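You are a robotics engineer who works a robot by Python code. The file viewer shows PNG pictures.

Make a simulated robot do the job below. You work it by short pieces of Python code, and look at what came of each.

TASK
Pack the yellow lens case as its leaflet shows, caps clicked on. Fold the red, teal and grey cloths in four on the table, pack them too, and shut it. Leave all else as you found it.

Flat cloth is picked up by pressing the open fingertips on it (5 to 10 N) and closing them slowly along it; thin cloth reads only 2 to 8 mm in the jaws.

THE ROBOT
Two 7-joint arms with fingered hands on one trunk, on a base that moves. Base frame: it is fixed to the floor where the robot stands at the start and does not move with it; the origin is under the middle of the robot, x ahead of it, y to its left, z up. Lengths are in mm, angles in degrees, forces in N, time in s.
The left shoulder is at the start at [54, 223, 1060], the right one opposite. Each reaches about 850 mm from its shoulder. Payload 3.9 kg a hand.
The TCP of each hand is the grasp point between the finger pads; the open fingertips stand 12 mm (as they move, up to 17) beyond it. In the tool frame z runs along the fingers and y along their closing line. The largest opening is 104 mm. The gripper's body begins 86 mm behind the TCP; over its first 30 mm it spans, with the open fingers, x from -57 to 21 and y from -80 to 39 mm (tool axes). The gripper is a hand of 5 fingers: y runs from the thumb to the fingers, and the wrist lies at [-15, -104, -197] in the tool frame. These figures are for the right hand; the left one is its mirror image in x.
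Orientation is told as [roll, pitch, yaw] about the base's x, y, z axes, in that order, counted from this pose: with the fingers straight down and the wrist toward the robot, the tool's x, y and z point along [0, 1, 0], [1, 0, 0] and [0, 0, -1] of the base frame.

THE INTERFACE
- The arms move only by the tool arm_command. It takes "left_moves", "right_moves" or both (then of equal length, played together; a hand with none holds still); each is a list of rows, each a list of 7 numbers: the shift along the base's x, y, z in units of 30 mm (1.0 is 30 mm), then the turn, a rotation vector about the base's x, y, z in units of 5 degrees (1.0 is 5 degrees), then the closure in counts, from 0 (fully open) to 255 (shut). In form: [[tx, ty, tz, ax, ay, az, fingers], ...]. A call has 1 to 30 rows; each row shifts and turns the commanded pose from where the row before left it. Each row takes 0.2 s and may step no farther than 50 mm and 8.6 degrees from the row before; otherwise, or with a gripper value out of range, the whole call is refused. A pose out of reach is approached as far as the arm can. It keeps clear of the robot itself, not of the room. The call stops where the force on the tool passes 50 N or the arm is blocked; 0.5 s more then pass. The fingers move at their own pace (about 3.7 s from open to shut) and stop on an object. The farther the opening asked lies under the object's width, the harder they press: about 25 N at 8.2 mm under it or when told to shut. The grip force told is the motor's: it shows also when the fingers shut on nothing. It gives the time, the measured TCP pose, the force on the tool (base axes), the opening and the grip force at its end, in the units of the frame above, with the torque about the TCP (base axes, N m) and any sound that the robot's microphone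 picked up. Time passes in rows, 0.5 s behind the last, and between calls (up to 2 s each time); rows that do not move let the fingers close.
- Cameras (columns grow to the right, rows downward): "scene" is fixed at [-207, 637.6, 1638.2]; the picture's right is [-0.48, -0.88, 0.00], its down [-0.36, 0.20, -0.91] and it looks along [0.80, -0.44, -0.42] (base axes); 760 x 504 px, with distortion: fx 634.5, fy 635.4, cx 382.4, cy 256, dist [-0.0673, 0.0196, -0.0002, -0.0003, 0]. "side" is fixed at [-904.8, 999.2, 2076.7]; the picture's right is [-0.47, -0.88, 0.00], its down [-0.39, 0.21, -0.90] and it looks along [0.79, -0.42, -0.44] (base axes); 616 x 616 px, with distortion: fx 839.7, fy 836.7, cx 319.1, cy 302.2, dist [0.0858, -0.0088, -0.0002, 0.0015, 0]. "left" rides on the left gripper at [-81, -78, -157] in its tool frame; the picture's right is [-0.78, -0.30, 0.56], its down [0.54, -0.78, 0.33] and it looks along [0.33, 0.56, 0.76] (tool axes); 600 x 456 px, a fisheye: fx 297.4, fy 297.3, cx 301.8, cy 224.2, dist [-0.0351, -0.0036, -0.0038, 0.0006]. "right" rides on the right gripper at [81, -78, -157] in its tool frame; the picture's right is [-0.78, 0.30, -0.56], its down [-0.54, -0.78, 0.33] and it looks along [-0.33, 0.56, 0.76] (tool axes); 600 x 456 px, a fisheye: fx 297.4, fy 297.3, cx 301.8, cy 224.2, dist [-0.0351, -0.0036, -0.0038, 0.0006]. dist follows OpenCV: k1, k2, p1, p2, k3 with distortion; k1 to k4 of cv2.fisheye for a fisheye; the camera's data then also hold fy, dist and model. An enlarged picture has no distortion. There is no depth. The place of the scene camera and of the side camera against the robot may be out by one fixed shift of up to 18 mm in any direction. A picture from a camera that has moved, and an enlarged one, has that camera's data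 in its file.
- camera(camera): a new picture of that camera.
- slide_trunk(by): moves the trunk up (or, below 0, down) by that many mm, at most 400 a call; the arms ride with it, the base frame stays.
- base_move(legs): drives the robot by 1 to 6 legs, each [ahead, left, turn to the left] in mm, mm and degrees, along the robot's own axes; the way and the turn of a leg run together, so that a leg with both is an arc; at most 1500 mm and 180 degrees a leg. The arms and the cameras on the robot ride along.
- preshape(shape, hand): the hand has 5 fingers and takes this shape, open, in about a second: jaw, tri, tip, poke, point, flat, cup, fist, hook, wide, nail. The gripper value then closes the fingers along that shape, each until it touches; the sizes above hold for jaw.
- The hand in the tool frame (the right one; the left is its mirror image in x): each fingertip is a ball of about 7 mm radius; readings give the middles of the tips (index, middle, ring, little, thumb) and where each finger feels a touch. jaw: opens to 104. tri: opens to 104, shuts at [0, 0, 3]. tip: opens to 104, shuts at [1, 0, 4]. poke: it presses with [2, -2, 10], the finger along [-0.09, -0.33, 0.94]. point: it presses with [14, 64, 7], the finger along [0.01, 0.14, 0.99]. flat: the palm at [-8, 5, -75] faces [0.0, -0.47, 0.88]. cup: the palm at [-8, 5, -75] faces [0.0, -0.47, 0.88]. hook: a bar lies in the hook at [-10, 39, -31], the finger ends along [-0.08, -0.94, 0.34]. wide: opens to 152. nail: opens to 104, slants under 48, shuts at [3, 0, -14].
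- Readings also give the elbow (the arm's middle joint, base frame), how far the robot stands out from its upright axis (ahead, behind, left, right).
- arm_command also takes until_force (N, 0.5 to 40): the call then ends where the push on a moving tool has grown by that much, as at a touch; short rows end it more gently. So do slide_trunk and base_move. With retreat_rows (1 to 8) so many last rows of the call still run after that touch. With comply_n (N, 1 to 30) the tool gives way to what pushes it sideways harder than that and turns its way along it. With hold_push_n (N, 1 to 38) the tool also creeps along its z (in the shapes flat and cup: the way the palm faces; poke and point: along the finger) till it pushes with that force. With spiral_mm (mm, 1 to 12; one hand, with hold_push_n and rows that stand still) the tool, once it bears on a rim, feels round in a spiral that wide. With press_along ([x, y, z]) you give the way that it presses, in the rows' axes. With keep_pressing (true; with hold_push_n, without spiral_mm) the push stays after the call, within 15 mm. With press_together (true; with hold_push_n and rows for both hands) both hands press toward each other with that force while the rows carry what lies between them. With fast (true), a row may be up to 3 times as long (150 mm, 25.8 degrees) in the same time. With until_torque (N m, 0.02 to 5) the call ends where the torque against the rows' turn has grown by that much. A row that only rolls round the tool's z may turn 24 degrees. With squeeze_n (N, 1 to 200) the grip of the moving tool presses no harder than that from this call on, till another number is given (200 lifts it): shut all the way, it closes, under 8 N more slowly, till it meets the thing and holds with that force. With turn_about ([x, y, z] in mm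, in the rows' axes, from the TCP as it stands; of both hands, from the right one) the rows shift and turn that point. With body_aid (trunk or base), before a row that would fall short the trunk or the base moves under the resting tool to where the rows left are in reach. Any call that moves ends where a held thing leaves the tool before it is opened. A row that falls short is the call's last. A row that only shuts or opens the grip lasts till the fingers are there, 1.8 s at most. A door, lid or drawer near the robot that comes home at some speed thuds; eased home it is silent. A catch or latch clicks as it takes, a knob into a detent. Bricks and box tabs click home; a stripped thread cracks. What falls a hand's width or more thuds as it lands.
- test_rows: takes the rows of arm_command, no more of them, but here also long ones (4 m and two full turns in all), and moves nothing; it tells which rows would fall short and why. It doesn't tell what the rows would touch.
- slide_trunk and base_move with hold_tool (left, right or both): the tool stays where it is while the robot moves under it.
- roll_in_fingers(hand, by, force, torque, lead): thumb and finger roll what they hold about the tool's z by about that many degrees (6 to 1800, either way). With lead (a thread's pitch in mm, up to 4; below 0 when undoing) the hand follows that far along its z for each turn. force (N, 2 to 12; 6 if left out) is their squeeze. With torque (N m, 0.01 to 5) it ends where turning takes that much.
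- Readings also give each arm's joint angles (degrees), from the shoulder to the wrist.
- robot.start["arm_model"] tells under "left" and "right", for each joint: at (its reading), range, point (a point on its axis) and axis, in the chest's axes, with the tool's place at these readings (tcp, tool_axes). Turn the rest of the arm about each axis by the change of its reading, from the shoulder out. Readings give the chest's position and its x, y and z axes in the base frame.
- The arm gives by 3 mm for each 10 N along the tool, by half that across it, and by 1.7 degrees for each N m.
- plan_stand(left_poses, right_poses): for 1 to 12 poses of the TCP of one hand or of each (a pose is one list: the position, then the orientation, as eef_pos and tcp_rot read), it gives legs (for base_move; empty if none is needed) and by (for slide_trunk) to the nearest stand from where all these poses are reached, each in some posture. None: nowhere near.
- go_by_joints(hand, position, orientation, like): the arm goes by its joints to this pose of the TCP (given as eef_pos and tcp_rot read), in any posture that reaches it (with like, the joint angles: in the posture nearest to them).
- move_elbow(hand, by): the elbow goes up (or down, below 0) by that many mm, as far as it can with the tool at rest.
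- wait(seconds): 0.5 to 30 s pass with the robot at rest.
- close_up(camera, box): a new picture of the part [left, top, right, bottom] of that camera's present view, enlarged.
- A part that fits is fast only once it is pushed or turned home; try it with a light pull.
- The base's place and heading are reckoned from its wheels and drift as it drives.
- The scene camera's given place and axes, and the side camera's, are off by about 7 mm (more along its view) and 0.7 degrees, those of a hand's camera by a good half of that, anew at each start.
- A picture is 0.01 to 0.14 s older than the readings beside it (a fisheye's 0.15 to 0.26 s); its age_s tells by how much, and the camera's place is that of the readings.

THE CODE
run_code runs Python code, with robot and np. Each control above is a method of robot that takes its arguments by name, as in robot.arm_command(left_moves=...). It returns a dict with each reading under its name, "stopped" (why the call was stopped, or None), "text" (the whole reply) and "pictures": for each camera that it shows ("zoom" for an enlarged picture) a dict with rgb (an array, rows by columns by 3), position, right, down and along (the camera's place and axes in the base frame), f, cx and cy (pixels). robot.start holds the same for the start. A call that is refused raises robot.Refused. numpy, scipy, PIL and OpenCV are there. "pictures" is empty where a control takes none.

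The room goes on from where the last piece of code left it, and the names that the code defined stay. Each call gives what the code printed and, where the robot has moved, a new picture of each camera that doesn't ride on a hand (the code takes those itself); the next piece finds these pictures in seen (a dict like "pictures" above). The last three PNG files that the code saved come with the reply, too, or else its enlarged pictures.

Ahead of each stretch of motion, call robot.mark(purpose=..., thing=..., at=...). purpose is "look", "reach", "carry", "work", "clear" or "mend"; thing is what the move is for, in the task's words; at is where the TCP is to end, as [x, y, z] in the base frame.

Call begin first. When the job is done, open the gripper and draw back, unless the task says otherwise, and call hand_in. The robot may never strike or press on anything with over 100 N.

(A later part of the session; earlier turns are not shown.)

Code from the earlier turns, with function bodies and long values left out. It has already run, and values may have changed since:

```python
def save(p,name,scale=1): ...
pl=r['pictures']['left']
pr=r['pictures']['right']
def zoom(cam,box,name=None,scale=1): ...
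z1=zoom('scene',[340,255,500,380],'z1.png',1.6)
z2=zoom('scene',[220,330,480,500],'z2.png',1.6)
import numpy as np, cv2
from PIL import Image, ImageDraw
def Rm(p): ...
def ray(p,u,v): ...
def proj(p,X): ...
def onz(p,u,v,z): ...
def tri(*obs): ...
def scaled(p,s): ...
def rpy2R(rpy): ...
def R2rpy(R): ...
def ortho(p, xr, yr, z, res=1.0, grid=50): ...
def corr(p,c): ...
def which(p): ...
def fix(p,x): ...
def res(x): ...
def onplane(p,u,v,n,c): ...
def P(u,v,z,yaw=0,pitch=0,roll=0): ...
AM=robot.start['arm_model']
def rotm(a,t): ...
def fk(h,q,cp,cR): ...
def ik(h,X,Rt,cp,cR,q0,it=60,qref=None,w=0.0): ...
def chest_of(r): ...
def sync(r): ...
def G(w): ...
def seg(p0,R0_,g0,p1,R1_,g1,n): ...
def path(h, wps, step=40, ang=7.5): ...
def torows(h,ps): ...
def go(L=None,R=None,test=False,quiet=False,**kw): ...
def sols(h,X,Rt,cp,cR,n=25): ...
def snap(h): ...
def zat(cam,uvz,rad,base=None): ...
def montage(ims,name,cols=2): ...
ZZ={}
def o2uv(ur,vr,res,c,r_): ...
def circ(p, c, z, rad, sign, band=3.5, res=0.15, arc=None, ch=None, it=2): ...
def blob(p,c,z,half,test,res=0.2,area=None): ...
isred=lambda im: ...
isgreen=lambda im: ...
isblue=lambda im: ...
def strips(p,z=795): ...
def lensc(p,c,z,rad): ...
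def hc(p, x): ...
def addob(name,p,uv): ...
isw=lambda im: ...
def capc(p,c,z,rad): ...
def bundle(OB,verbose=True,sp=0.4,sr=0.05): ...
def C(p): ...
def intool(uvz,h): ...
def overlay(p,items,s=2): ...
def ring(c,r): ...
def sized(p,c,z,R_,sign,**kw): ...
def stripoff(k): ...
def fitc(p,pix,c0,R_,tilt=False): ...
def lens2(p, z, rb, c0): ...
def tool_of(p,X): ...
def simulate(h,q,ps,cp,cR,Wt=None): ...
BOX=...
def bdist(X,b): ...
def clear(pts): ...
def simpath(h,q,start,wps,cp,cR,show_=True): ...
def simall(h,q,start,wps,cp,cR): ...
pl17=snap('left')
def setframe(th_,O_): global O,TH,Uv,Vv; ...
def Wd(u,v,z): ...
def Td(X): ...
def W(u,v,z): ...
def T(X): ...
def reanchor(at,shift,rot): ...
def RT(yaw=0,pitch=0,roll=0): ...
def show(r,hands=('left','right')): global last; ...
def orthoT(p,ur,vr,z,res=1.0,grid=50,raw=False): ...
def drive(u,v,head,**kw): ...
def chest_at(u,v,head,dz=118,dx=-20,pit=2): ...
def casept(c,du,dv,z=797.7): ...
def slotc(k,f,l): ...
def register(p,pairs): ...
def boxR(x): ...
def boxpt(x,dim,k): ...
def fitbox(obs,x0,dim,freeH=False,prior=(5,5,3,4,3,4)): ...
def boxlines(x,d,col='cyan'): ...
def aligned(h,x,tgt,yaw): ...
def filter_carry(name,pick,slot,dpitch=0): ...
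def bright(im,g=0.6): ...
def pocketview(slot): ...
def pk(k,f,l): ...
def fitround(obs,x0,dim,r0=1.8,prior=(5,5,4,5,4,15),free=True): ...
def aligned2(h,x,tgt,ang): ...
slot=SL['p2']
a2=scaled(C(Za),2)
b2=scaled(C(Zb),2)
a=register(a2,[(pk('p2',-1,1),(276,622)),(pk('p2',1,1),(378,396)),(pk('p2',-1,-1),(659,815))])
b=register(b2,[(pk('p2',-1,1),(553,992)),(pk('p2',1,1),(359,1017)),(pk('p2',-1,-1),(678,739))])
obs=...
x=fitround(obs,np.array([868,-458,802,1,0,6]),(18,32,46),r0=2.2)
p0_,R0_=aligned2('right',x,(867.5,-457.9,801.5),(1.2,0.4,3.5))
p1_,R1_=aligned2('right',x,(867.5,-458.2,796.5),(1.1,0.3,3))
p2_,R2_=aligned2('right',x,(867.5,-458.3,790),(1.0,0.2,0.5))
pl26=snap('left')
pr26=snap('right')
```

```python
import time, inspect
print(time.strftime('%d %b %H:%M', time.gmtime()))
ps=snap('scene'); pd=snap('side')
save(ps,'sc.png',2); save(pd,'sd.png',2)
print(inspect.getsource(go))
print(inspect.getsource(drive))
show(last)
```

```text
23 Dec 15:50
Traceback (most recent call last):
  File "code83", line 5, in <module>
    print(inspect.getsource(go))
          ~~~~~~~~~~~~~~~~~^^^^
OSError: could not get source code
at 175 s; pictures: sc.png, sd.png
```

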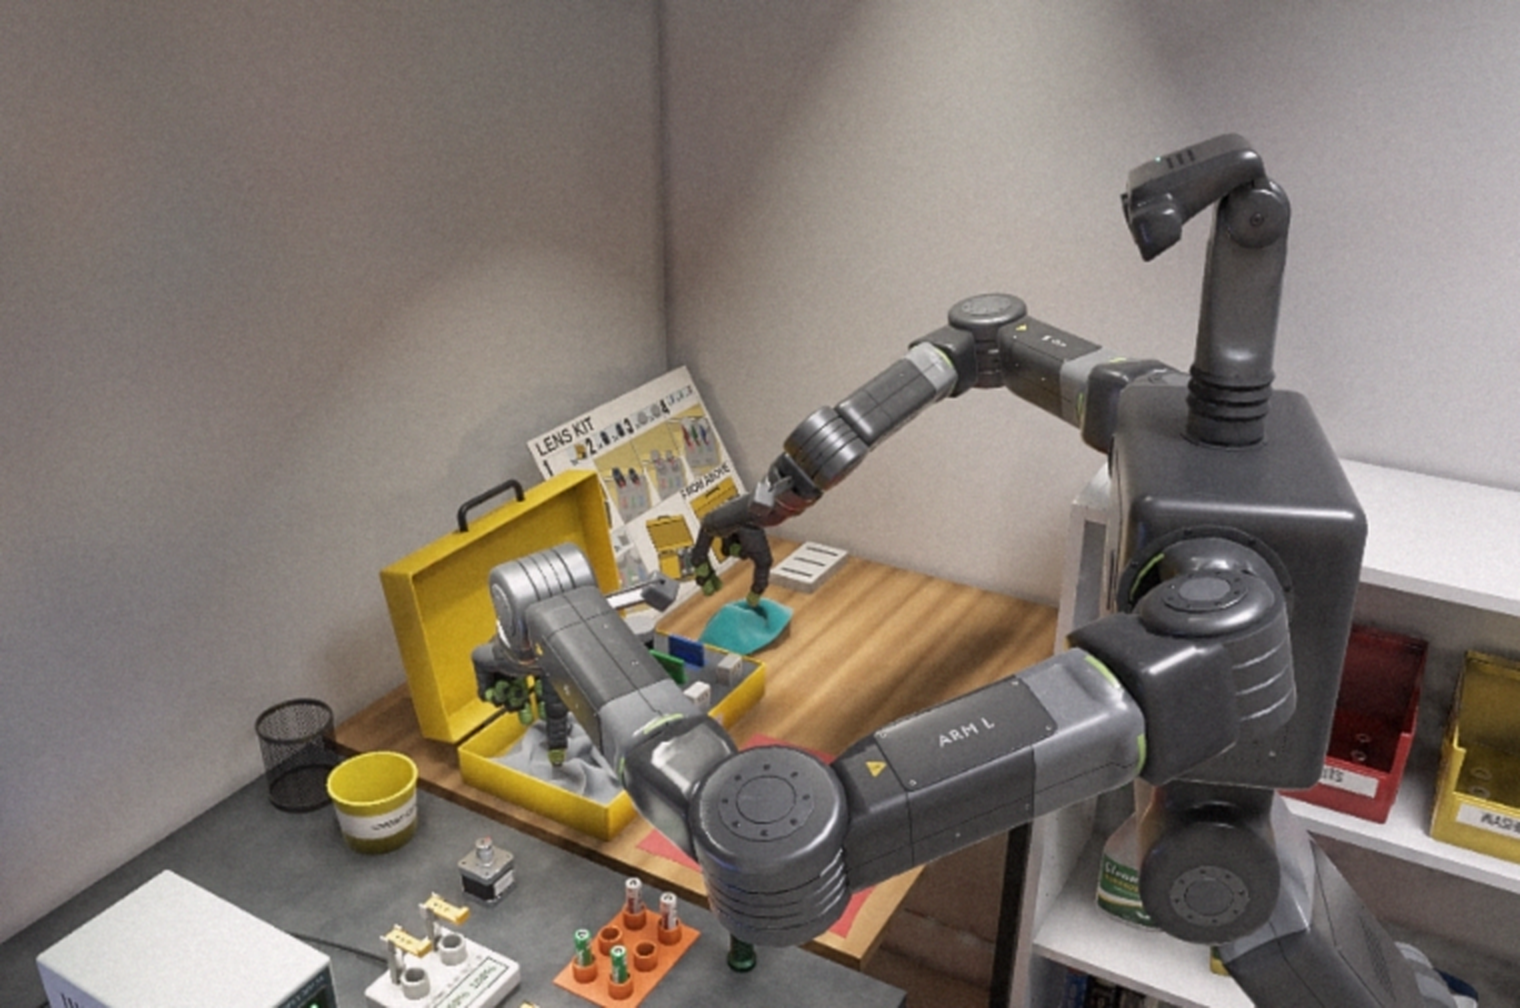

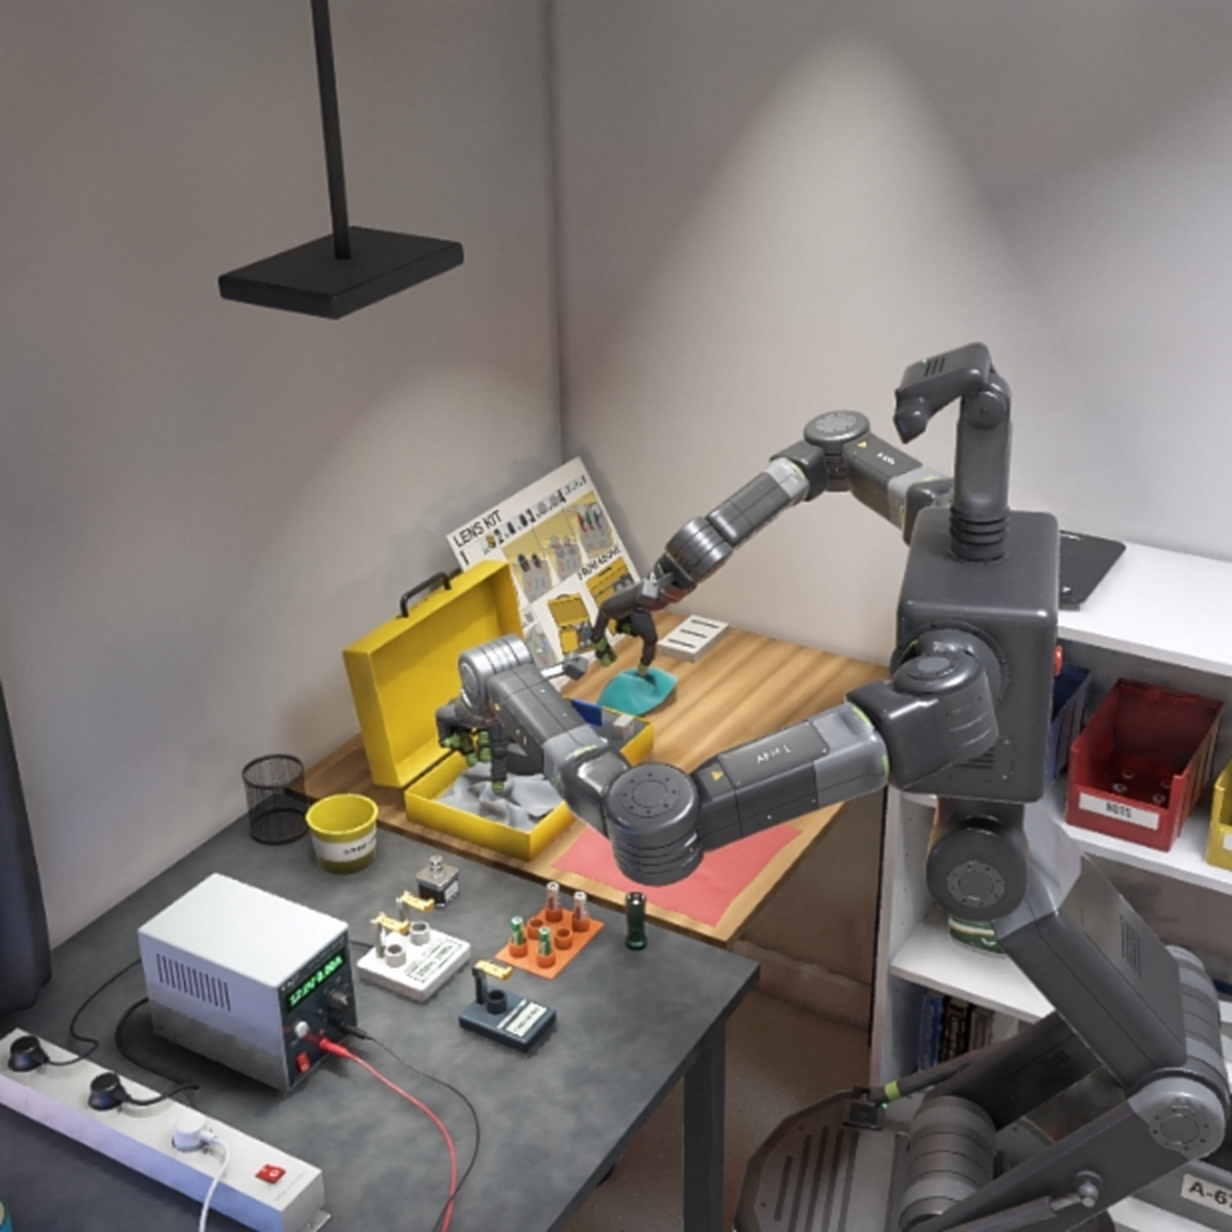

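```python
import os
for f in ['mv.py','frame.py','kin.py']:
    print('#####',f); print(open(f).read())
show(last)
```

```text
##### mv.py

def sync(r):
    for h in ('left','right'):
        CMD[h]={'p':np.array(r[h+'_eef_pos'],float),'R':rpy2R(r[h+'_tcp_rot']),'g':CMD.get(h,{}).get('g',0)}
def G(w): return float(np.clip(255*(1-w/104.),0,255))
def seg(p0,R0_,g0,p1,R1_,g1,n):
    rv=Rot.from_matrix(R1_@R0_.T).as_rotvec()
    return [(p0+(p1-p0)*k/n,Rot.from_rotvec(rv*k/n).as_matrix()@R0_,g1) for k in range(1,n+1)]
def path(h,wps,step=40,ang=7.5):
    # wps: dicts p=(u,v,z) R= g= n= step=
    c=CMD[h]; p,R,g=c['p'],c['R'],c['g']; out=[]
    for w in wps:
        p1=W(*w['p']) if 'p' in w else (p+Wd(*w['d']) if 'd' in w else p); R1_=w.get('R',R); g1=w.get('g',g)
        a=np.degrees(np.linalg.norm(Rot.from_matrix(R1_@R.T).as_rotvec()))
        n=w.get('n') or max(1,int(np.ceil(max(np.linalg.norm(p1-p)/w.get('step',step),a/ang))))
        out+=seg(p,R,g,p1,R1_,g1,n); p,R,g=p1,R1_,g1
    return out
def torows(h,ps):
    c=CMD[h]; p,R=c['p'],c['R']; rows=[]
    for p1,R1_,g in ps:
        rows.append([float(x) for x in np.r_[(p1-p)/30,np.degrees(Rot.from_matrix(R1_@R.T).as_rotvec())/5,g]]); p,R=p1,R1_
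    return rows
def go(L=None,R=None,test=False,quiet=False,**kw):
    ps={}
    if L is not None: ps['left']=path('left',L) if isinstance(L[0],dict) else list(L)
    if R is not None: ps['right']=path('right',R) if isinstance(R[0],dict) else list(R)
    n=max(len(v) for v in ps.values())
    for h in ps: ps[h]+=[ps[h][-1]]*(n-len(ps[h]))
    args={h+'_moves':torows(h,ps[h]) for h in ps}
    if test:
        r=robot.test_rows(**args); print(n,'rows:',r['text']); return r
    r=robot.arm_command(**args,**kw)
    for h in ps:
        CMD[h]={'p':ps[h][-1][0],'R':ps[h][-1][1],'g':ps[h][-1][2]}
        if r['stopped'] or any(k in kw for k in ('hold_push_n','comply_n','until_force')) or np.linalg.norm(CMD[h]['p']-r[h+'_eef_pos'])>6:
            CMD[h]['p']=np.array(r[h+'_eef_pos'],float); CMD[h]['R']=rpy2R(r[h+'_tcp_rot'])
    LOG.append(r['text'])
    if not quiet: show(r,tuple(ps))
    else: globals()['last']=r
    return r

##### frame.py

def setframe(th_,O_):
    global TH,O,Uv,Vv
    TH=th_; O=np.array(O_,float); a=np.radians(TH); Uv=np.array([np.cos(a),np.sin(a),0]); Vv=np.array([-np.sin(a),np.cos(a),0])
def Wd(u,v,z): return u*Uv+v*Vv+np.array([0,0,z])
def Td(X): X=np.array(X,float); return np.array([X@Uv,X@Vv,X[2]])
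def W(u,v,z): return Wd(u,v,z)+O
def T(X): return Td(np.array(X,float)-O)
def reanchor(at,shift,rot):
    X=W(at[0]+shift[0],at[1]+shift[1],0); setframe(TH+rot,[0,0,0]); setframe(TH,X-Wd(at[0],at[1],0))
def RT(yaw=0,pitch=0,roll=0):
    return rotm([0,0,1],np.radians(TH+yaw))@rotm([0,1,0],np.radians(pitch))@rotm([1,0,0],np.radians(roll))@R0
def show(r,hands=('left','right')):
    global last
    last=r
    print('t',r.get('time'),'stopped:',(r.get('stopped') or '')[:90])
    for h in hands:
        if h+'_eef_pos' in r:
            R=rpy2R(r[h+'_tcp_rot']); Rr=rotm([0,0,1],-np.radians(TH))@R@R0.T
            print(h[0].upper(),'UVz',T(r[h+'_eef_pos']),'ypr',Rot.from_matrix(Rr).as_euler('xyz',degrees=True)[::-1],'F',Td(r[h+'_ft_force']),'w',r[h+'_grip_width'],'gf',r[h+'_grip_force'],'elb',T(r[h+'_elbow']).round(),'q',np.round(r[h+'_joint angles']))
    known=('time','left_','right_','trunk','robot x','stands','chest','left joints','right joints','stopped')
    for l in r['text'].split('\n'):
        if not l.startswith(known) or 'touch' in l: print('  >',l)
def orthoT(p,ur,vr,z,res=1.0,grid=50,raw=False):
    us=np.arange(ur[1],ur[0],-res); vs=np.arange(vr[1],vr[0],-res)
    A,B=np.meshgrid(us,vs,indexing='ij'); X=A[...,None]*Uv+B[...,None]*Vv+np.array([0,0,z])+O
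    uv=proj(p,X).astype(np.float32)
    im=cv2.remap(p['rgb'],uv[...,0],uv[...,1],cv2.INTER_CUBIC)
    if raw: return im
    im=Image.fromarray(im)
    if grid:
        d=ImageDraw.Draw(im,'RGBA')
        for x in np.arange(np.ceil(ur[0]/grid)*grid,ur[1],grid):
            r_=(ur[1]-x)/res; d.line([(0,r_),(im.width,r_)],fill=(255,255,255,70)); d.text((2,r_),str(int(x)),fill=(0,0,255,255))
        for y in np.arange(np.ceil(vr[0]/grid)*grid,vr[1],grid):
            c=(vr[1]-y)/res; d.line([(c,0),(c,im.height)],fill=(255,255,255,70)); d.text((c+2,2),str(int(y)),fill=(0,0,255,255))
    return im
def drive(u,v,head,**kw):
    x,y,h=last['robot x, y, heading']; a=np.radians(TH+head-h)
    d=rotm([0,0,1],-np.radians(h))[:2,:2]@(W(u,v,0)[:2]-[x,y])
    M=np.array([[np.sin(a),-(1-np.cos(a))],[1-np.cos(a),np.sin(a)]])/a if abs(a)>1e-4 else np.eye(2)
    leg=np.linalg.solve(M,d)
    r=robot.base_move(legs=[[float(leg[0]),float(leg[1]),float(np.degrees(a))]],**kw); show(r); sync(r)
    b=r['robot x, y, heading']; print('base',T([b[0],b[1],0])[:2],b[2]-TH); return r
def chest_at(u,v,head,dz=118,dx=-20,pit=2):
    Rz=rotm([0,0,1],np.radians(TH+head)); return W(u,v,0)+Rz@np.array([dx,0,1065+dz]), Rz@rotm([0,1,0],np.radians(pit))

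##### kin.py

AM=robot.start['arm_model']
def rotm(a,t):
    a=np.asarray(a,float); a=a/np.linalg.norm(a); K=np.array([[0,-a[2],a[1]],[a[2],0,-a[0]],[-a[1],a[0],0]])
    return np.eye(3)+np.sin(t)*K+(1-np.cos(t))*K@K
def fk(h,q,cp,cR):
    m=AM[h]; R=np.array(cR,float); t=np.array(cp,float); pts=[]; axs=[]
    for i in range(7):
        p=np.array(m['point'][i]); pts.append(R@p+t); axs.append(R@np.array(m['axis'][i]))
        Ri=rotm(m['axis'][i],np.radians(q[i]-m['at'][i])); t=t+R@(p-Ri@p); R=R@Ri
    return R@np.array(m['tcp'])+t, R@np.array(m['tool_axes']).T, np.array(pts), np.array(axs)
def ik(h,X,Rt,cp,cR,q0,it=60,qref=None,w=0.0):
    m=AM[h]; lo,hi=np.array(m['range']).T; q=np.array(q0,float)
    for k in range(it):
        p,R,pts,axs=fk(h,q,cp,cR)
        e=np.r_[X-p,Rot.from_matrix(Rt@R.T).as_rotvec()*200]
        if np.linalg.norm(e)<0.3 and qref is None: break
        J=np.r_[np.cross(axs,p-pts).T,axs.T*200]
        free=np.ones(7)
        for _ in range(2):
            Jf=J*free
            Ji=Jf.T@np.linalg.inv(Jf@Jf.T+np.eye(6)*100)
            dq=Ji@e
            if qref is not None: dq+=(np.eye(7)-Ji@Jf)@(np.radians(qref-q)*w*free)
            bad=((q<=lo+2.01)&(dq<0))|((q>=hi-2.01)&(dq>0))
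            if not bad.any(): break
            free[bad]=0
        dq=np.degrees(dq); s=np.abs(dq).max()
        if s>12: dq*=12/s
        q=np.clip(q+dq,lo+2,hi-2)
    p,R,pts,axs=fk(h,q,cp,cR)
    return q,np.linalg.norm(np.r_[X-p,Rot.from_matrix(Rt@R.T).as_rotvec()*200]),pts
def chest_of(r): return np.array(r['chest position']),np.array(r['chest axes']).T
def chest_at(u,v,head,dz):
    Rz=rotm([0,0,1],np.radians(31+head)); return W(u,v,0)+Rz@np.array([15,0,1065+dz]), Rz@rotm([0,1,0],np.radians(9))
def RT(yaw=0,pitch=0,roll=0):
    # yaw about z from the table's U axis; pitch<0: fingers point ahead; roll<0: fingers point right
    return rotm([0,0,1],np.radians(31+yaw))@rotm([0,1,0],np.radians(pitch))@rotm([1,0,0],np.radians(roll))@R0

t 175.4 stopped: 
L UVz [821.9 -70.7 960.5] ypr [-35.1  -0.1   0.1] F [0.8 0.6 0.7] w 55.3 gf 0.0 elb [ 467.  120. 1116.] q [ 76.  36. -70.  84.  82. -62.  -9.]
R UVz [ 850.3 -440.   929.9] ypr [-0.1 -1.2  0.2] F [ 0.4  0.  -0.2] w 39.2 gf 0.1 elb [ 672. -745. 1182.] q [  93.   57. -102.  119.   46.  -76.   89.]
at 175 s; pictures: none, as the robot has not moved
```

```python
pl=snap('left'); pr=snap('right')
montage([Image.fromarray(scaled(pl,1.6)['rgb']),Image.fromarray(scaled(pr,1.6)['rgb'])],'h.png',2)
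print(ZZ.keys())
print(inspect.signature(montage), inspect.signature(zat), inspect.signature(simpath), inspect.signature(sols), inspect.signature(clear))
print(BOX)
ims=[Image.fromarray(ZZ[k]['rgb']) for k in ('tealL3','tealR3','tealL26','greyL26','greyR17','greyL17')]
montage(ims,'m.png',3)
```

```text
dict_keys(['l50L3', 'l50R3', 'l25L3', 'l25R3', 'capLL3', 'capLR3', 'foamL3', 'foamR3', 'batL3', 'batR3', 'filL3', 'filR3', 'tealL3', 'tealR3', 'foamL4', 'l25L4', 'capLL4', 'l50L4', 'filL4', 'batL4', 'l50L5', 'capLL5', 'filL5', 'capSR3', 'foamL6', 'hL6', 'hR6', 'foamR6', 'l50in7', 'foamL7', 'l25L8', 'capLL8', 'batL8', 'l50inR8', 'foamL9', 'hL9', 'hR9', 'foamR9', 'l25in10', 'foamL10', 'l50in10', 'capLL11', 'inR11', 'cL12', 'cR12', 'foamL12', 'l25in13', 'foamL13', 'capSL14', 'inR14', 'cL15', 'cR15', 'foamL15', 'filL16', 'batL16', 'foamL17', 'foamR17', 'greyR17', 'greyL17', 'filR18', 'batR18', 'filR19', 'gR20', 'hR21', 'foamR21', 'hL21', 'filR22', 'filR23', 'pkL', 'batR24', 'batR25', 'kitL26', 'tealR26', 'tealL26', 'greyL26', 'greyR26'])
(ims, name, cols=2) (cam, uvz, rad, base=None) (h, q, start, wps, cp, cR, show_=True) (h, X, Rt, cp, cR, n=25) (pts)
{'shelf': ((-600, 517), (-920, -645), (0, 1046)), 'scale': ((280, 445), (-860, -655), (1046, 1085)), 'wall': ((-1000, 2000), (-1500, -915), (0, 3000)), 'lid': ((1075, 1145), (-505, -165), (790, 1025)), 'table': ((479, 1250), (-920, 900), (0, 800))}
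at 175 s; pictures: h.png, m.png
```

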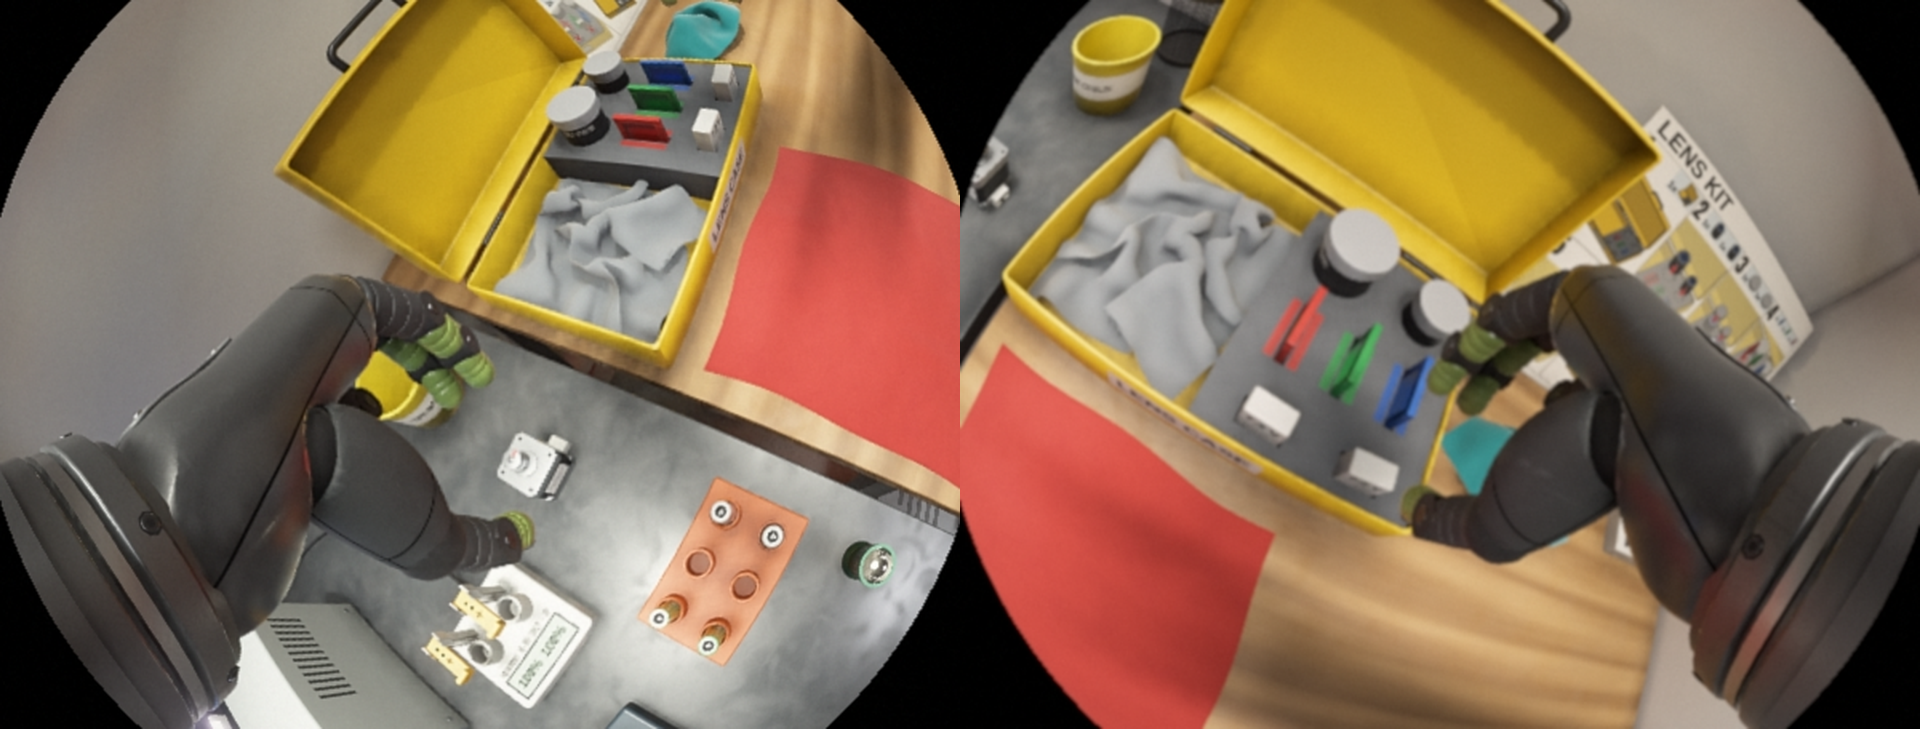

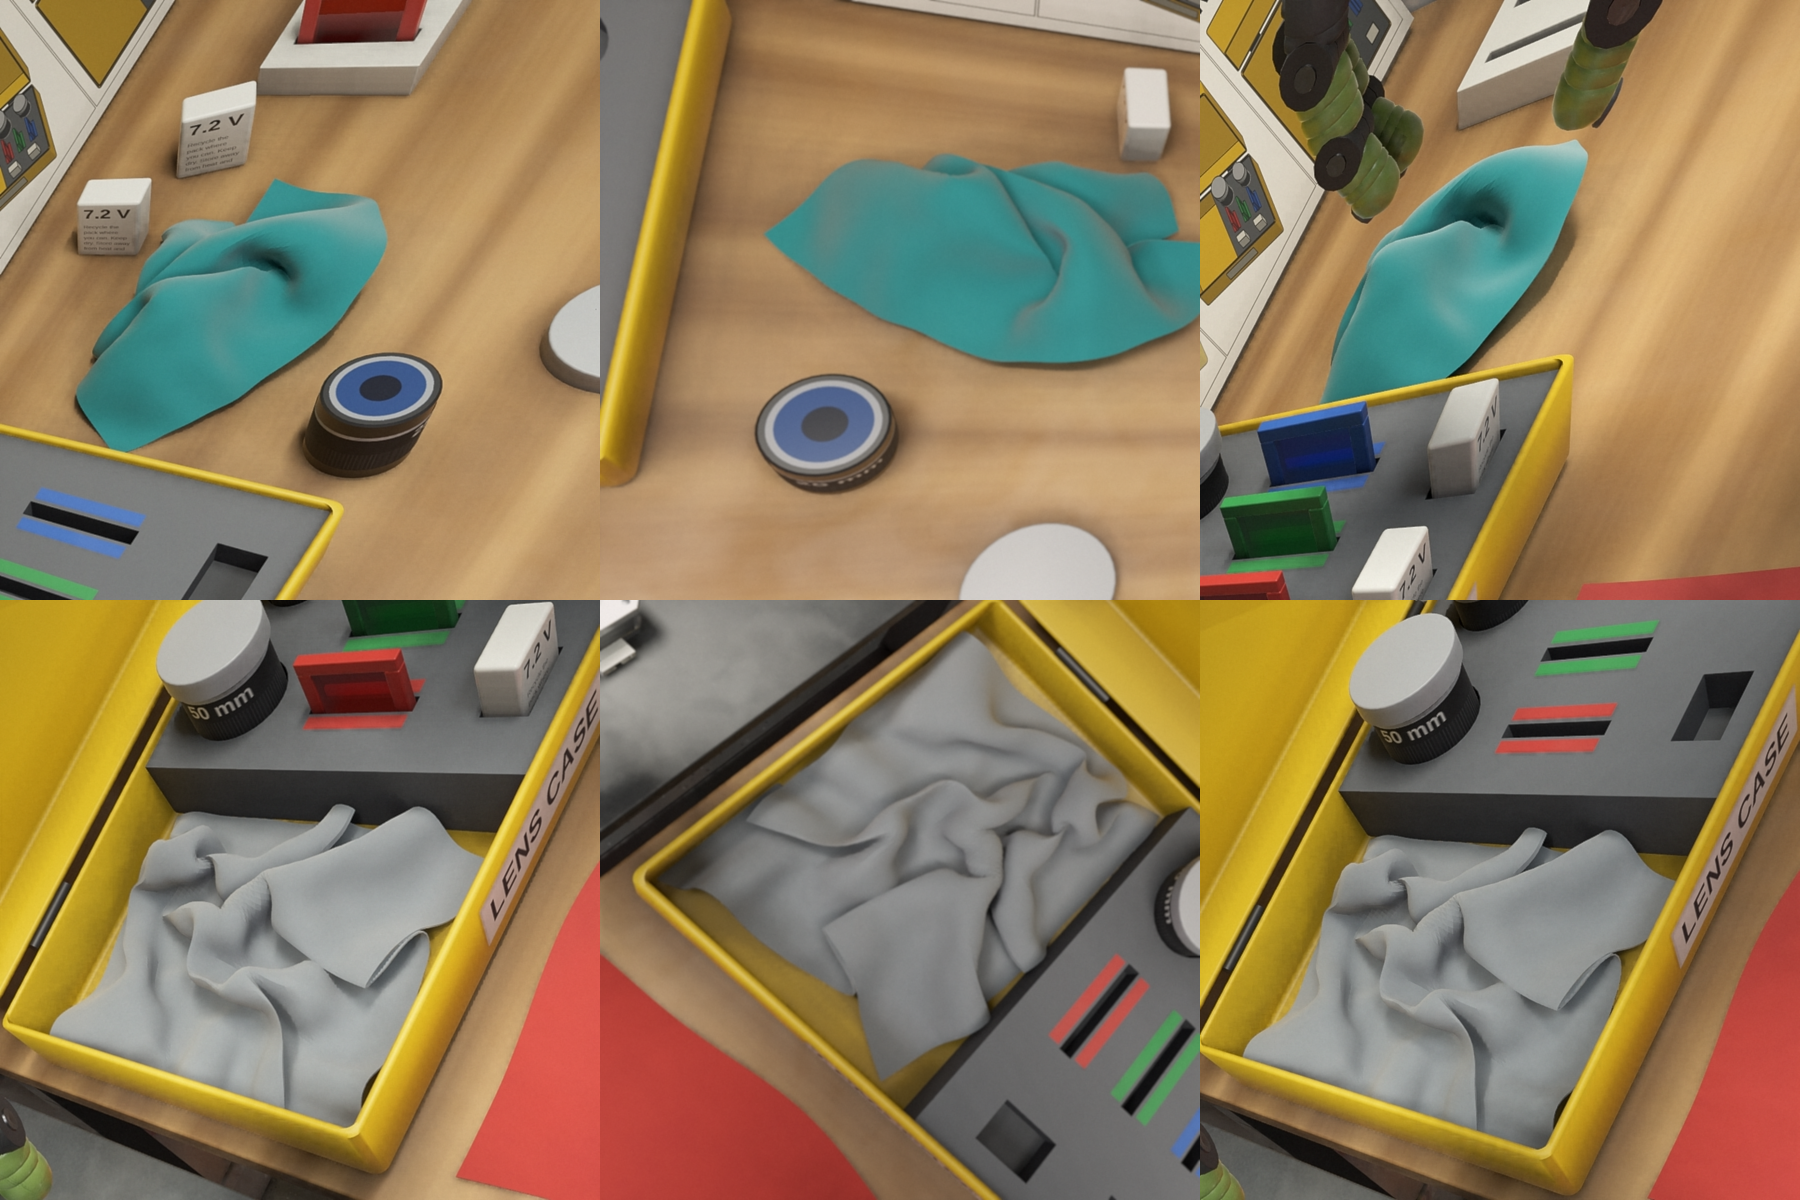

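```python
a=zat('left',(855,-190,765),45); b=zat('right',(855,-190,765),60)
c=zat('left',(940,-255,765),130); d=zat('right',(940,-255,765),130)
montage([Image.fromarray(x['rgb']) for x in (a,b,c,d)],'m.png',2)
save(z1,'z1.png',1.5); save(z2,'z2.png',1.5)
```

```text
at 175 s; pictures: m.png, z1.png, z2.png
```

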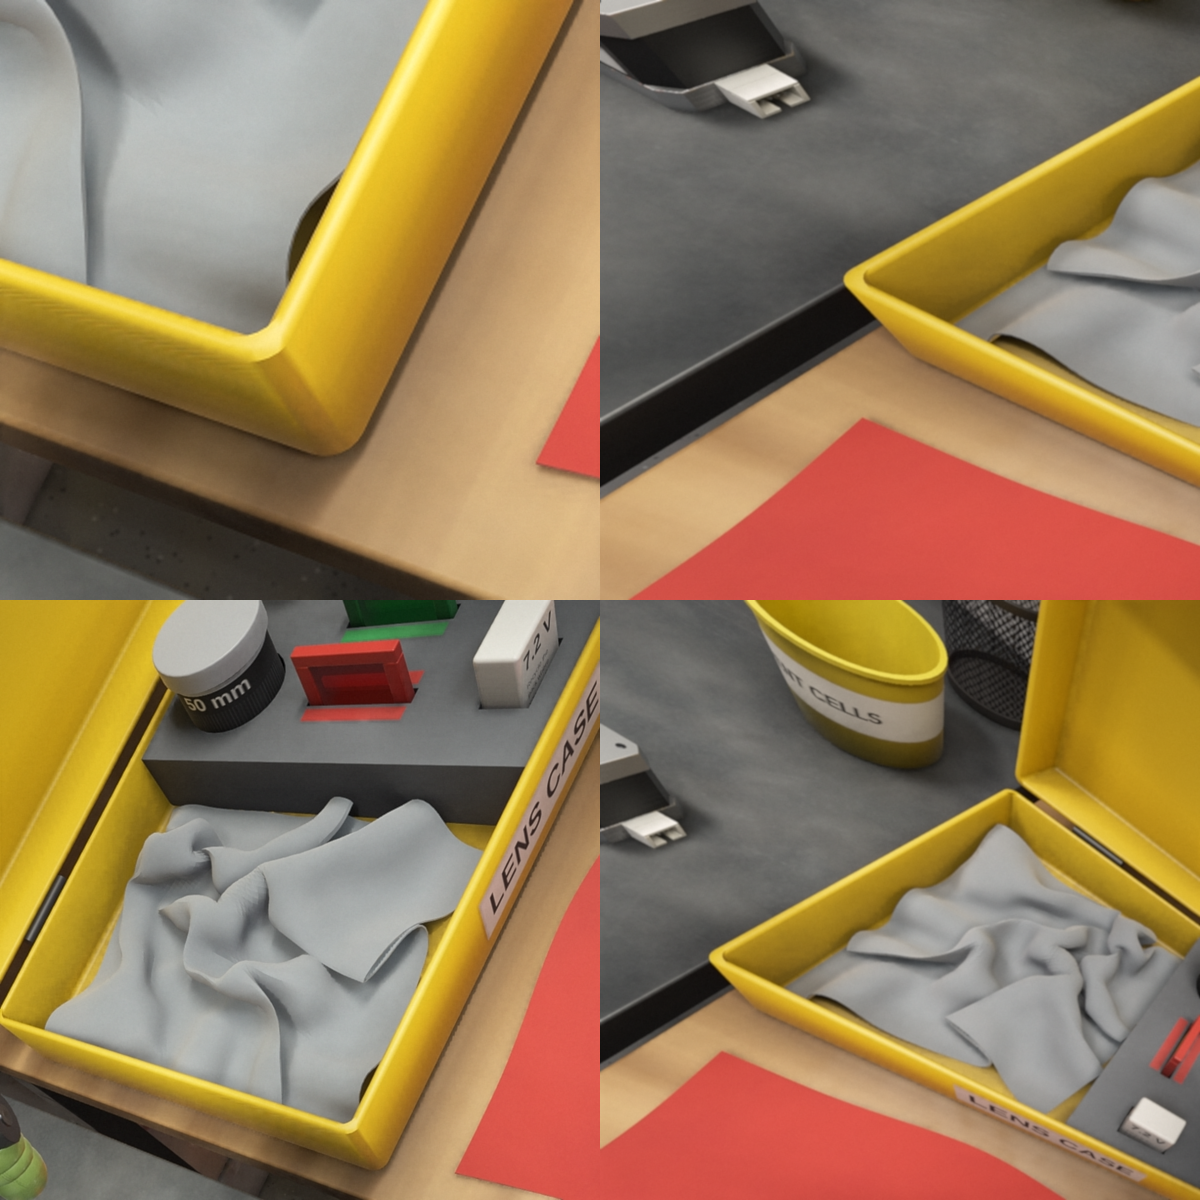

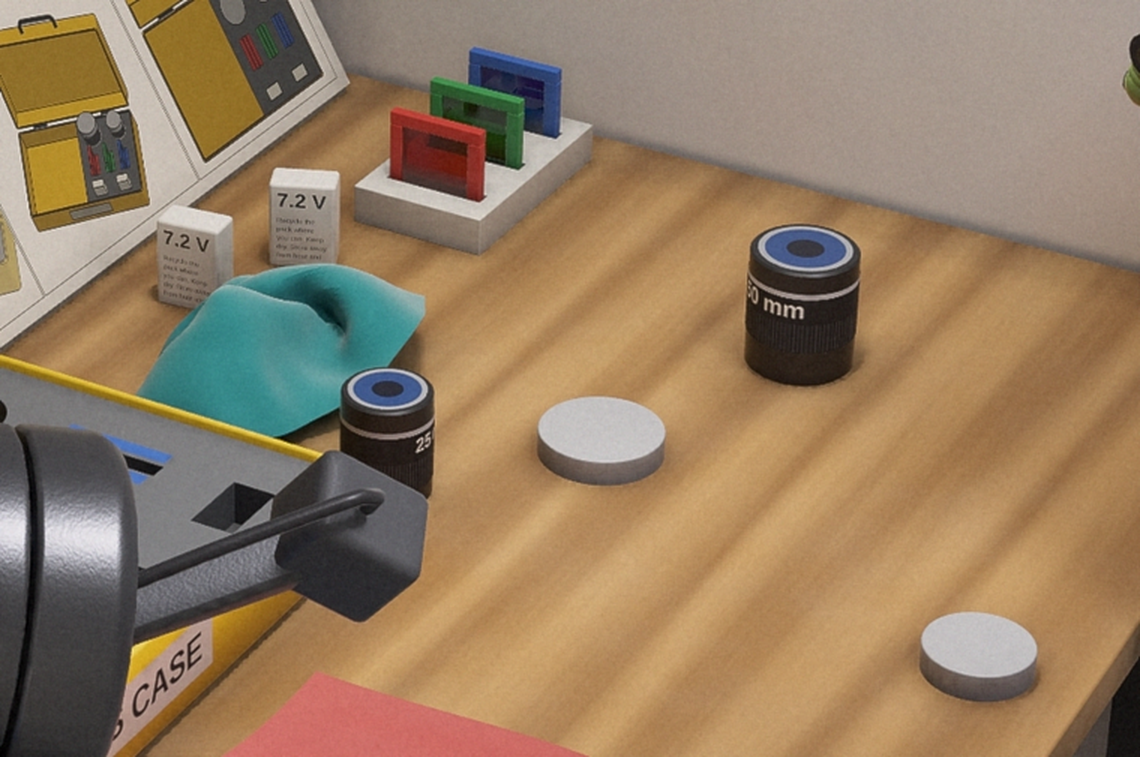

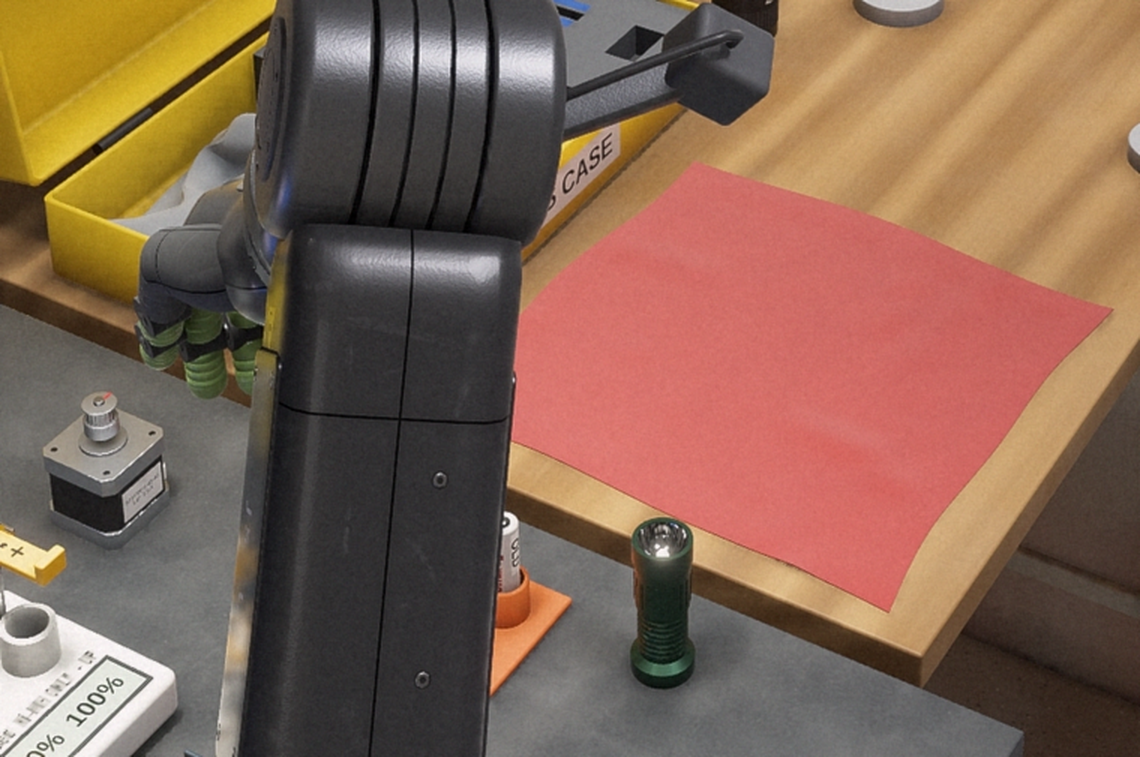

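```python
for h in ('left','right'):
    m=AM[h]; print(h); print(np.array(m['range'])); print(np.round(m['point'])); print(np.round(m['axis'],2)); print(m['at'])
print(last['text'])
import dis
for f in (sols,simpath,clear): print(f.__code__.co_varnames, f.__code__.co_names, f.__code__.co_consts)
```

```text
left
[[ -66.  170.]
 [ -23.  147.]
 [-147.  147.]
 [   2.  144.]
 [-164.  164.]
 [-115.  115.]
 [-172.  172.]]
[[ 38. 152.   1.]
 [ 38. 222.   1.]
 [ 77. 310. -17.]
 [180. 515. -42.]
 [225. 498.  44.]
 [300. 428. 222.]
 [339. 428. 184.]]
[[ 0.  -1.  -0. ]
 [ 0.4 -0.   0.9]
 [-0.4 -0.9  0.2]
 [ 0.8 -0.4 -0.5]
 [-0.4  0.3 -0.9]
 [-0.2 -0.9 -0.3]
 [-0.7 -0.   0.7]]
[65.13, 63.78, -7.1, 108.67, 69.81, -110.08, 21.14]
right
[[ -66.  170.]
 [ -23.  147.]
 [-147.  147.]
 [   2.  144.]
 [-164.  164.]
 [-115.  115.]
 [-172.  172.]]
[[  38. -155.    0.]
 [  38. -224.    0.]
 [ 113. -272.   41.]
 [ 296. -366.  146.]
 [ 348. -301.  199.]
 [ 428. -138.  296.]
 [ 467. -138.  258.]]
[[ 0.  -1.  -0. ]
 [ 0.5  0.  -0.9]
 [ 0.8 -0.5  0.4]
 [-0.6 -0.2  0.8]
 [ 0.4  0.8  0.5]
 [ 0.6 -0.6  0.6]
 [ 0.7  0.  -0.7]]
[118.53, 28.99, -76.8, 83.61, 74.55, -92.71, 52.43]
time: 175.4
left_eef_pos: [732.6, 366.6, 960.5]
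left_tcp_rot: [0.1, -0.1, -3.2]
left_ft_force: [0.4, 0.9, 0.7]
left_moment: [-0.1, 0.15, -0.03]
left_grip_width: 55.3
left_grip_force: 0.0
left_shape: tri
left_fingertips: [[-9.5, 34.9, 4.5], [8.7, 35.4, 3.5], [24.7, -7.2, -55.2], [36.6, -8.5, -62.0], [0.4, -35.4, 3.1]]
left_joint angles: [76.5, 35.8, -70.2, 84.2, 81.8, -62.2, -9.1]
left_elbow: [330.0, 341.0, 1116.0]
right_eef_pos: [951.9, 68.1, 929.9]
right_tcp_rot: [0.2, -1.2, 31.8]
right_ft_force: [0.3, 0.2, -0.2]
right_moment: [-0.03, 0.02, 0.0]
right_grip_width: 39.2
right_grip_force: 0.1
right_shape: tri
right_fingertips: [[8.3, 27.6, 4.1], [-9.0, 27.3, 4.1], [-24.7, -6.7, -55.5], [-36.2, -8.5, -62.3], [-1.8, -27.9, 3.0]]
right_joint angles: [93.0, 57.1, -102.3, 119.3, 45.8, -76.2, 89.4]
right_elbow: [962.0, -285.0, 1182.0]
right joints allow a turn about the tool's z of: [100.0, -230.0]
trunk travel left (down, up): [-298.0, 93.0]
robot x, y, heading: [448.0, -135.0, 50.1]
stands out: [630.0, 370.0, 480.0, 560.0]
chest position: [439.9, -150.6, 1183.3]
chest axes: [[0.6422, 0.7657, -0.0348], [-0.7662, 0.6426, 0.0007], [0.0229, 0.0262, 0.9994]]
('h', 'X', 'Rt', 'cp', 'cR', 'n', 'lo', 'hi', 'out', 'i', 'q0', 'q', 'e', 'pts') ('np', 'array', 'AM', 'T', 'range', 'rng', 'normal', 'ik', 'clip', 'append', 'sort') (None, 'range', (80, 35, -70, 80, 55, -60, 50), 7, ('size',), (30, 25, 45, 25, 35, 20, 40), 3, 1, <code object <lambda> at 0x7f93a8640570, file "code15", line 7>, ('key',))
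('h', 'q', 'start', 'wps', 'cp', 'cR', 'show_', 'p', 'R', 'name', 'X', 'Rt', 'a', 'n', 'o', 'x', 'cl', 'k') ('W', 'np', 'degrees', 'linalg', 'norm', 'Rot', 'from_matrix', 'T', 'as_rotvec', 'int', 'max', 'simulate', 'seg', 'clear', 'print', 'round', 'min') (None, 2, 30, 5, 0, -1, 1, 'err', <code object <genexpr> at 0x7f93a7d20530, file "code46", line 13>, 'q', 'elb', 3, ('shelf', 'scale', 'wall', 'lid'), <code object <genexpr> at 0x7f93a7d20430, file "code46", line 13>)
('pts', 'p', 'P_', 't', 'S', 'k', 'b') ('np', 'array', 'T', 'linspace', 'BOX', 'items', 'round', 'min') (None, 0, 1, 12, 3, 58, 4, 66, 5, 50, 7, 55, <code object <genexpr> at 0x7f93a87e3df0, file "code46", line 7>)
at 175 s; pictures: none, as the robot has not moved
```

```python
def swivel(h,q,cp,cR,sgn,n=60,step=3):
    X,Rt,pts,axs=fk(h,q,cp,cR); q=np.array(q,float); out=[]; prev=None
    lo,hi=np.array(AM[h]['range']).T
    for k in range(n):
        p,R,pts,axs=fk(h,q,cp,cR); J=np.r_[np.cross(axs,p-pts).T,axs.T*200]
        nv=np.linalg.svd(J)[2][-1]
        if prev is None:
            dz=(np.cross(axs[:3],pts[3]-pts[:3]).T@nv[:3])[2]; nv*=np.sign(dz)*sgn
        elif nv@prev<0: nv=-nv
        prev=nv; q1=q+nv*step
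        if (q1<lo+2).any() or (q1>hi-2).any(): break
        q,e,pts=ik(h,X,Rt,cp,cR,q1); out.append((q.copy(),pts))
    return out
cp,cR=chest_of(last); qR=np.array(last['right_joint angles']); qL=np.array(last['left_joint angles'])
for q,pts in swivel('right',qR,cp,cR,-1,70)[::5]:
    print(q.round(),T(pts[3]).round(),clear(pts))
```

```text
[  91.   57. -100.  119.   45.  -77.   89.] [ 672. -748. 1176.] {'shelf': 75, 'scale': 53, 'wall': 101, 'lid': 251, 'table': 228}
[ 82.  58. -89. 119.  44. -81.  85.] [ 669. -751. 1150.] {'shelf': 64, 'scale': 46, 'wall': 98, 'lid': 251, 'table': 228}
[ 73.  57. -79. 119.  41. -84.  81.] [ 664. -751. 1124.] {'shelf': 50, 'scale': 40, 'wall': 98, 'lid': 251, 'table': 228}
[ 65.  56. -68. 119.  39. -88.  77.] [ 659. -748. 1097.] {'shelf': 36, 'scale': 31, 'wall': 101, 'lid': 251, 'table': 228}
[ 56.  53. -58. 119.  36. -91.  72.] [ 652. -742. 1069.] {'shelf': 20, 'scale': 23, 'wall': 107, 'lid': 251, 'table': 203}
[ 49.  50. -48. 119.  33. -95.  67.] [ 644. -731. 1039.] {'shelf': 3, 'scale': 16, 'wall': 118, 'lid': 251, 'table': 173}
[ 42.  45. -38. 119.  28. -98.  61.] [ 634. -715. 1008.] {'shelf': -16, 'scale': 11, 'wall': 134, 'lid': 251, 'table': 142}
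[  37.   39.  -30.  119.   23. -102.   54.] [ 623. -693.  977.] {'shelf': -30, 'scale': 9, 'wall': 156, 'lid': 251, 'table': 111}
[  33.   32.  -22.  119.   17. -105.   46.] [ 610. -666.  949.] {'shelf': -31, 'scale': 12, 'wall': 183, 'lid': 251, 'table': 83}
[  30.   25.  -16.  119.   11. -107.   38.] [ 596. -633.  925.] {'shelf': -17, 'scale': 19, 'wall': 216, 'lid': 251, 'table': 59}
[  28.   17.  -10.  119.    4. -108.   29.] [ 582. -596.  908.] {'shelf': 4, 'scale': 30, 'wall': 253, 'lid': 251, 'table': 42}
[  27.    9.   -4.  119.   -3. -108.   20.] [ 569. -556.  897.] {'shelf': 31, 'scale': 43, 'wall': 293, 'lid': 251, 'table': 31}
[  27.    1.    1.  119.  -10. -107.   11.] [ 556. -514.  893.] {'shelf': 50, 'scale': 53, 'wall': 300, 'lid': 251, 'table': 27}
[  27.   -7.    7.  119.  -17. -105.    2.] [ 543. -471.  896.] {'shelf': 66, 'scale': 64, 'wall': 300, 'lid': 251, 'table': 30}
at 175 s; pictures: none, as the robot has not moved
```

```python
b=last['robot x, y, heading']; print(T([b[0],b[1],0]),b[2]-TH, T(cp))
def mincl(c): return min(c['shelf'],c['scale'],c['wall'])
for st_ in [(240,-230,18),(240,-230,10),(240,-230,0),(225,-190,10),(225,-190,0),(210,-160,5),(210,-160,0),(210,-160,-5)]:
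    c2,R2_=chest_at(*st_,dz=118,dx=-17,pit=2)
    X,Rt,pts,_=fk('right',qR,c2,R2_)
    sw=swivel('right',qR,c2,R2_,-1,60)
    a=[mincl(clear(p)) for q,p in sw]
    q2=qR.copy()
    for p_,R_,g_ in seg(X,Rt,0,W(785,-408,900),RT(20),0,10): q2,e,pts2=ik('right',p_,R_,c2,R2_,q2)
    sw2=swivel('right',q2,c2,R2_,-1,60); a2=[mincl(clear(p)) for q,p in sw2]
    print(st_,'TCP',T(X).round(),'elb',T(pts[3]).round(),'now',mincl(clear(pts)),'swivel min',min(a),'| at prepinch elb',T(pts2[3]).round(),mincl(clear(pts2)),'swivel min',min(a2), 'leg',round(np.hypot(511-st_[0],-104-st_[1])))
```

```text
[ 315.2 -346.2    0. ] 18.200000000000003 [ 300.1 -355.1 1183.3]
(240, -230, 18) TCP [ 773. -323.  931.] elb [ 596. -628. 1181.] now 88 swivel min -6 | at prepinch elb [ 527. -699. 1176.] 43 swivel min -66 leg 299
(240, -230, 10) TCP [ 755. -396.  931.] elb [ 537. -674. 1181.] now 51 swivel min -66 | at prepinch elb [ 518. -693. 1177.] 40 swivel min -66 leg 299
(240, -230, 0) TCP [ 719. -483.  931.] elb [ 455. -719. 1181.] now 31 swivel min -66 | at prepinch elb [ 500. -679. 1175.] 36 swivel min -66 leg 299
(225, -190, 10) TCP [ 740. -356.  931.] elb [ 522. -634. 1181.] now 59 swivel min -40 | at prepinch elb [ 487. -666. 1178.] 36 swivel min -66 leg 299
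(225, -190, 0) TCP [ 704. -443.  931.] elb [ 440. -679. 1181.] now 30 swivel min -66 | at prepinch elb [ 473. -652. 1176.] 30 swivel min -55 leg 299
(210, -160, 5) TCP [ 709. -370.  931.] elb [ 467. -628. 1181.] now 36 swivel min -34 | at prepinch elb [ 459. -635. 1178.] 30 swivel min -42 leg 306
(210, -160, 0) TCP [ 689. -413.  931.] elb [ 425. -649. 1181.] now 30 swivel min -53 | at prepinch elb [ 453. -626. 1176.] 30 swivel min -33 leg 306
(210, -160, -5) TCP [ 665. -454.  931.] elb [ 382. -666. 1181.] now 30 swivel min -66 | at prepinch elb [ 445. -616. 1173.] 30 swivel min -23 leg 306
at 175 s; pictures: none, as the robot has not moved
```

```python
def jpath(h,qa,qb,cp,cR,n=14,pr=False):
    m=1e9; tr=[]
    for t in np.linspace(0,1,n):
        X,R_,pts,_=fk(h,qa+(qb-qa)*t,cp,cR); c=clear(pts); m=min(m,mincl(c)); tr.append(T(X))
        if pr: print(round(t,2),T(X).round(),T(pts[3]).round(),c)
    return m,np.array(tr)
for st_ in [(230,-200,18),(230,-200,10),(230,-200,0),(215,-175,18),(215,-175,8),(215,-175,0),(215,-175,-5)]:
    c2,R2_=chest_at(*st_,dz=118,dx=-17,pit=2)
    X,Rt,pts,_=fk('right',qR,c2,R2_)
    a=[mincl(clear(p)) for q,p in swivel('right',qR,c2,R2_,-1,60)]
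    q2=qR.copy()
    for p_,R_,g_ in seg(X,Rt,0,W(785,-408,860),RT(20),0,10): q2,e,pts2=ik('right',p_,R_,c2,R2_,q2)
    sw2=swivel('right',q2,c2,R2_,-1,80)
    cand=[(q,p) for q,p in sw2 if T(p[3])[1]>-520 and p[3][2]<1050]
    qb,pb=cand[0]
    m,tr=jpath('right',qR,qb,c2,R2_)
    print(st_,'swivel',min(a),'| target q',qb.round(),T(pb[3]).round(),'jointpath',m,'TCP range',tr.min(0).round(),tr.max(0).round())
```

```text
(230, -200, 18) swivel 7 | target q [ 14.  25.  12. 110.  29. -88.  -4.] [ 441. -517.  898.] jointpath 58 TCP range [ 763. -408.  860.] [ 807. -196.  981.]
(230, -200, 10) swivel -49 | target q [ 23.  22.   1. 103.  27. -87.  -5.] [ 436. -515.  905.] jointpath 10 TCP range [ 745. -408.  860.] [ 806. -262.  978.]
(230, -200, 0) swivel -66 | target q [ 33.  17. -12.  94.  28. -83.  -5.] [ 428. -518.  922.] jointpath -28 TCP range [ 709. -453.  860.] [ 801. -342.  970.]
(215, -175, 18) swivel 21 | target q [ 15.  30.  13. 105.  33. -85.  -5.] [ 433. -515.  910.] jointpath 64 TCP range [ 748. -408.  860.] [ 806. -186.  976.]
(215, -175, 8) swivel -35 | target q [ 27.  27.  -3.  97.  33. -83.  -4.] [ 427. -518.  923.] jointpath 10 TCP range [ 724. -408.  860.] [ 802. -275.  971.]
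(215, -175, 0) swivel -66 | target q [ 35.  22. -14.  89.  32. -80.  -5.] [ 420. -516.  936.] jointpath -15 TCP range [ 694. -428.  860.] [ 798. -339.  968.]
(215, -175, -5) swivel -66 | target q [ 40.  19. -21.  84.  34. -77.  -5.] [ 415. -518.  949.] jointpath -33 TCP range [ 670. -469.  860.] [ 794. -376.  964.]
at 175 s; pictures: none, as the robot has not moved
```

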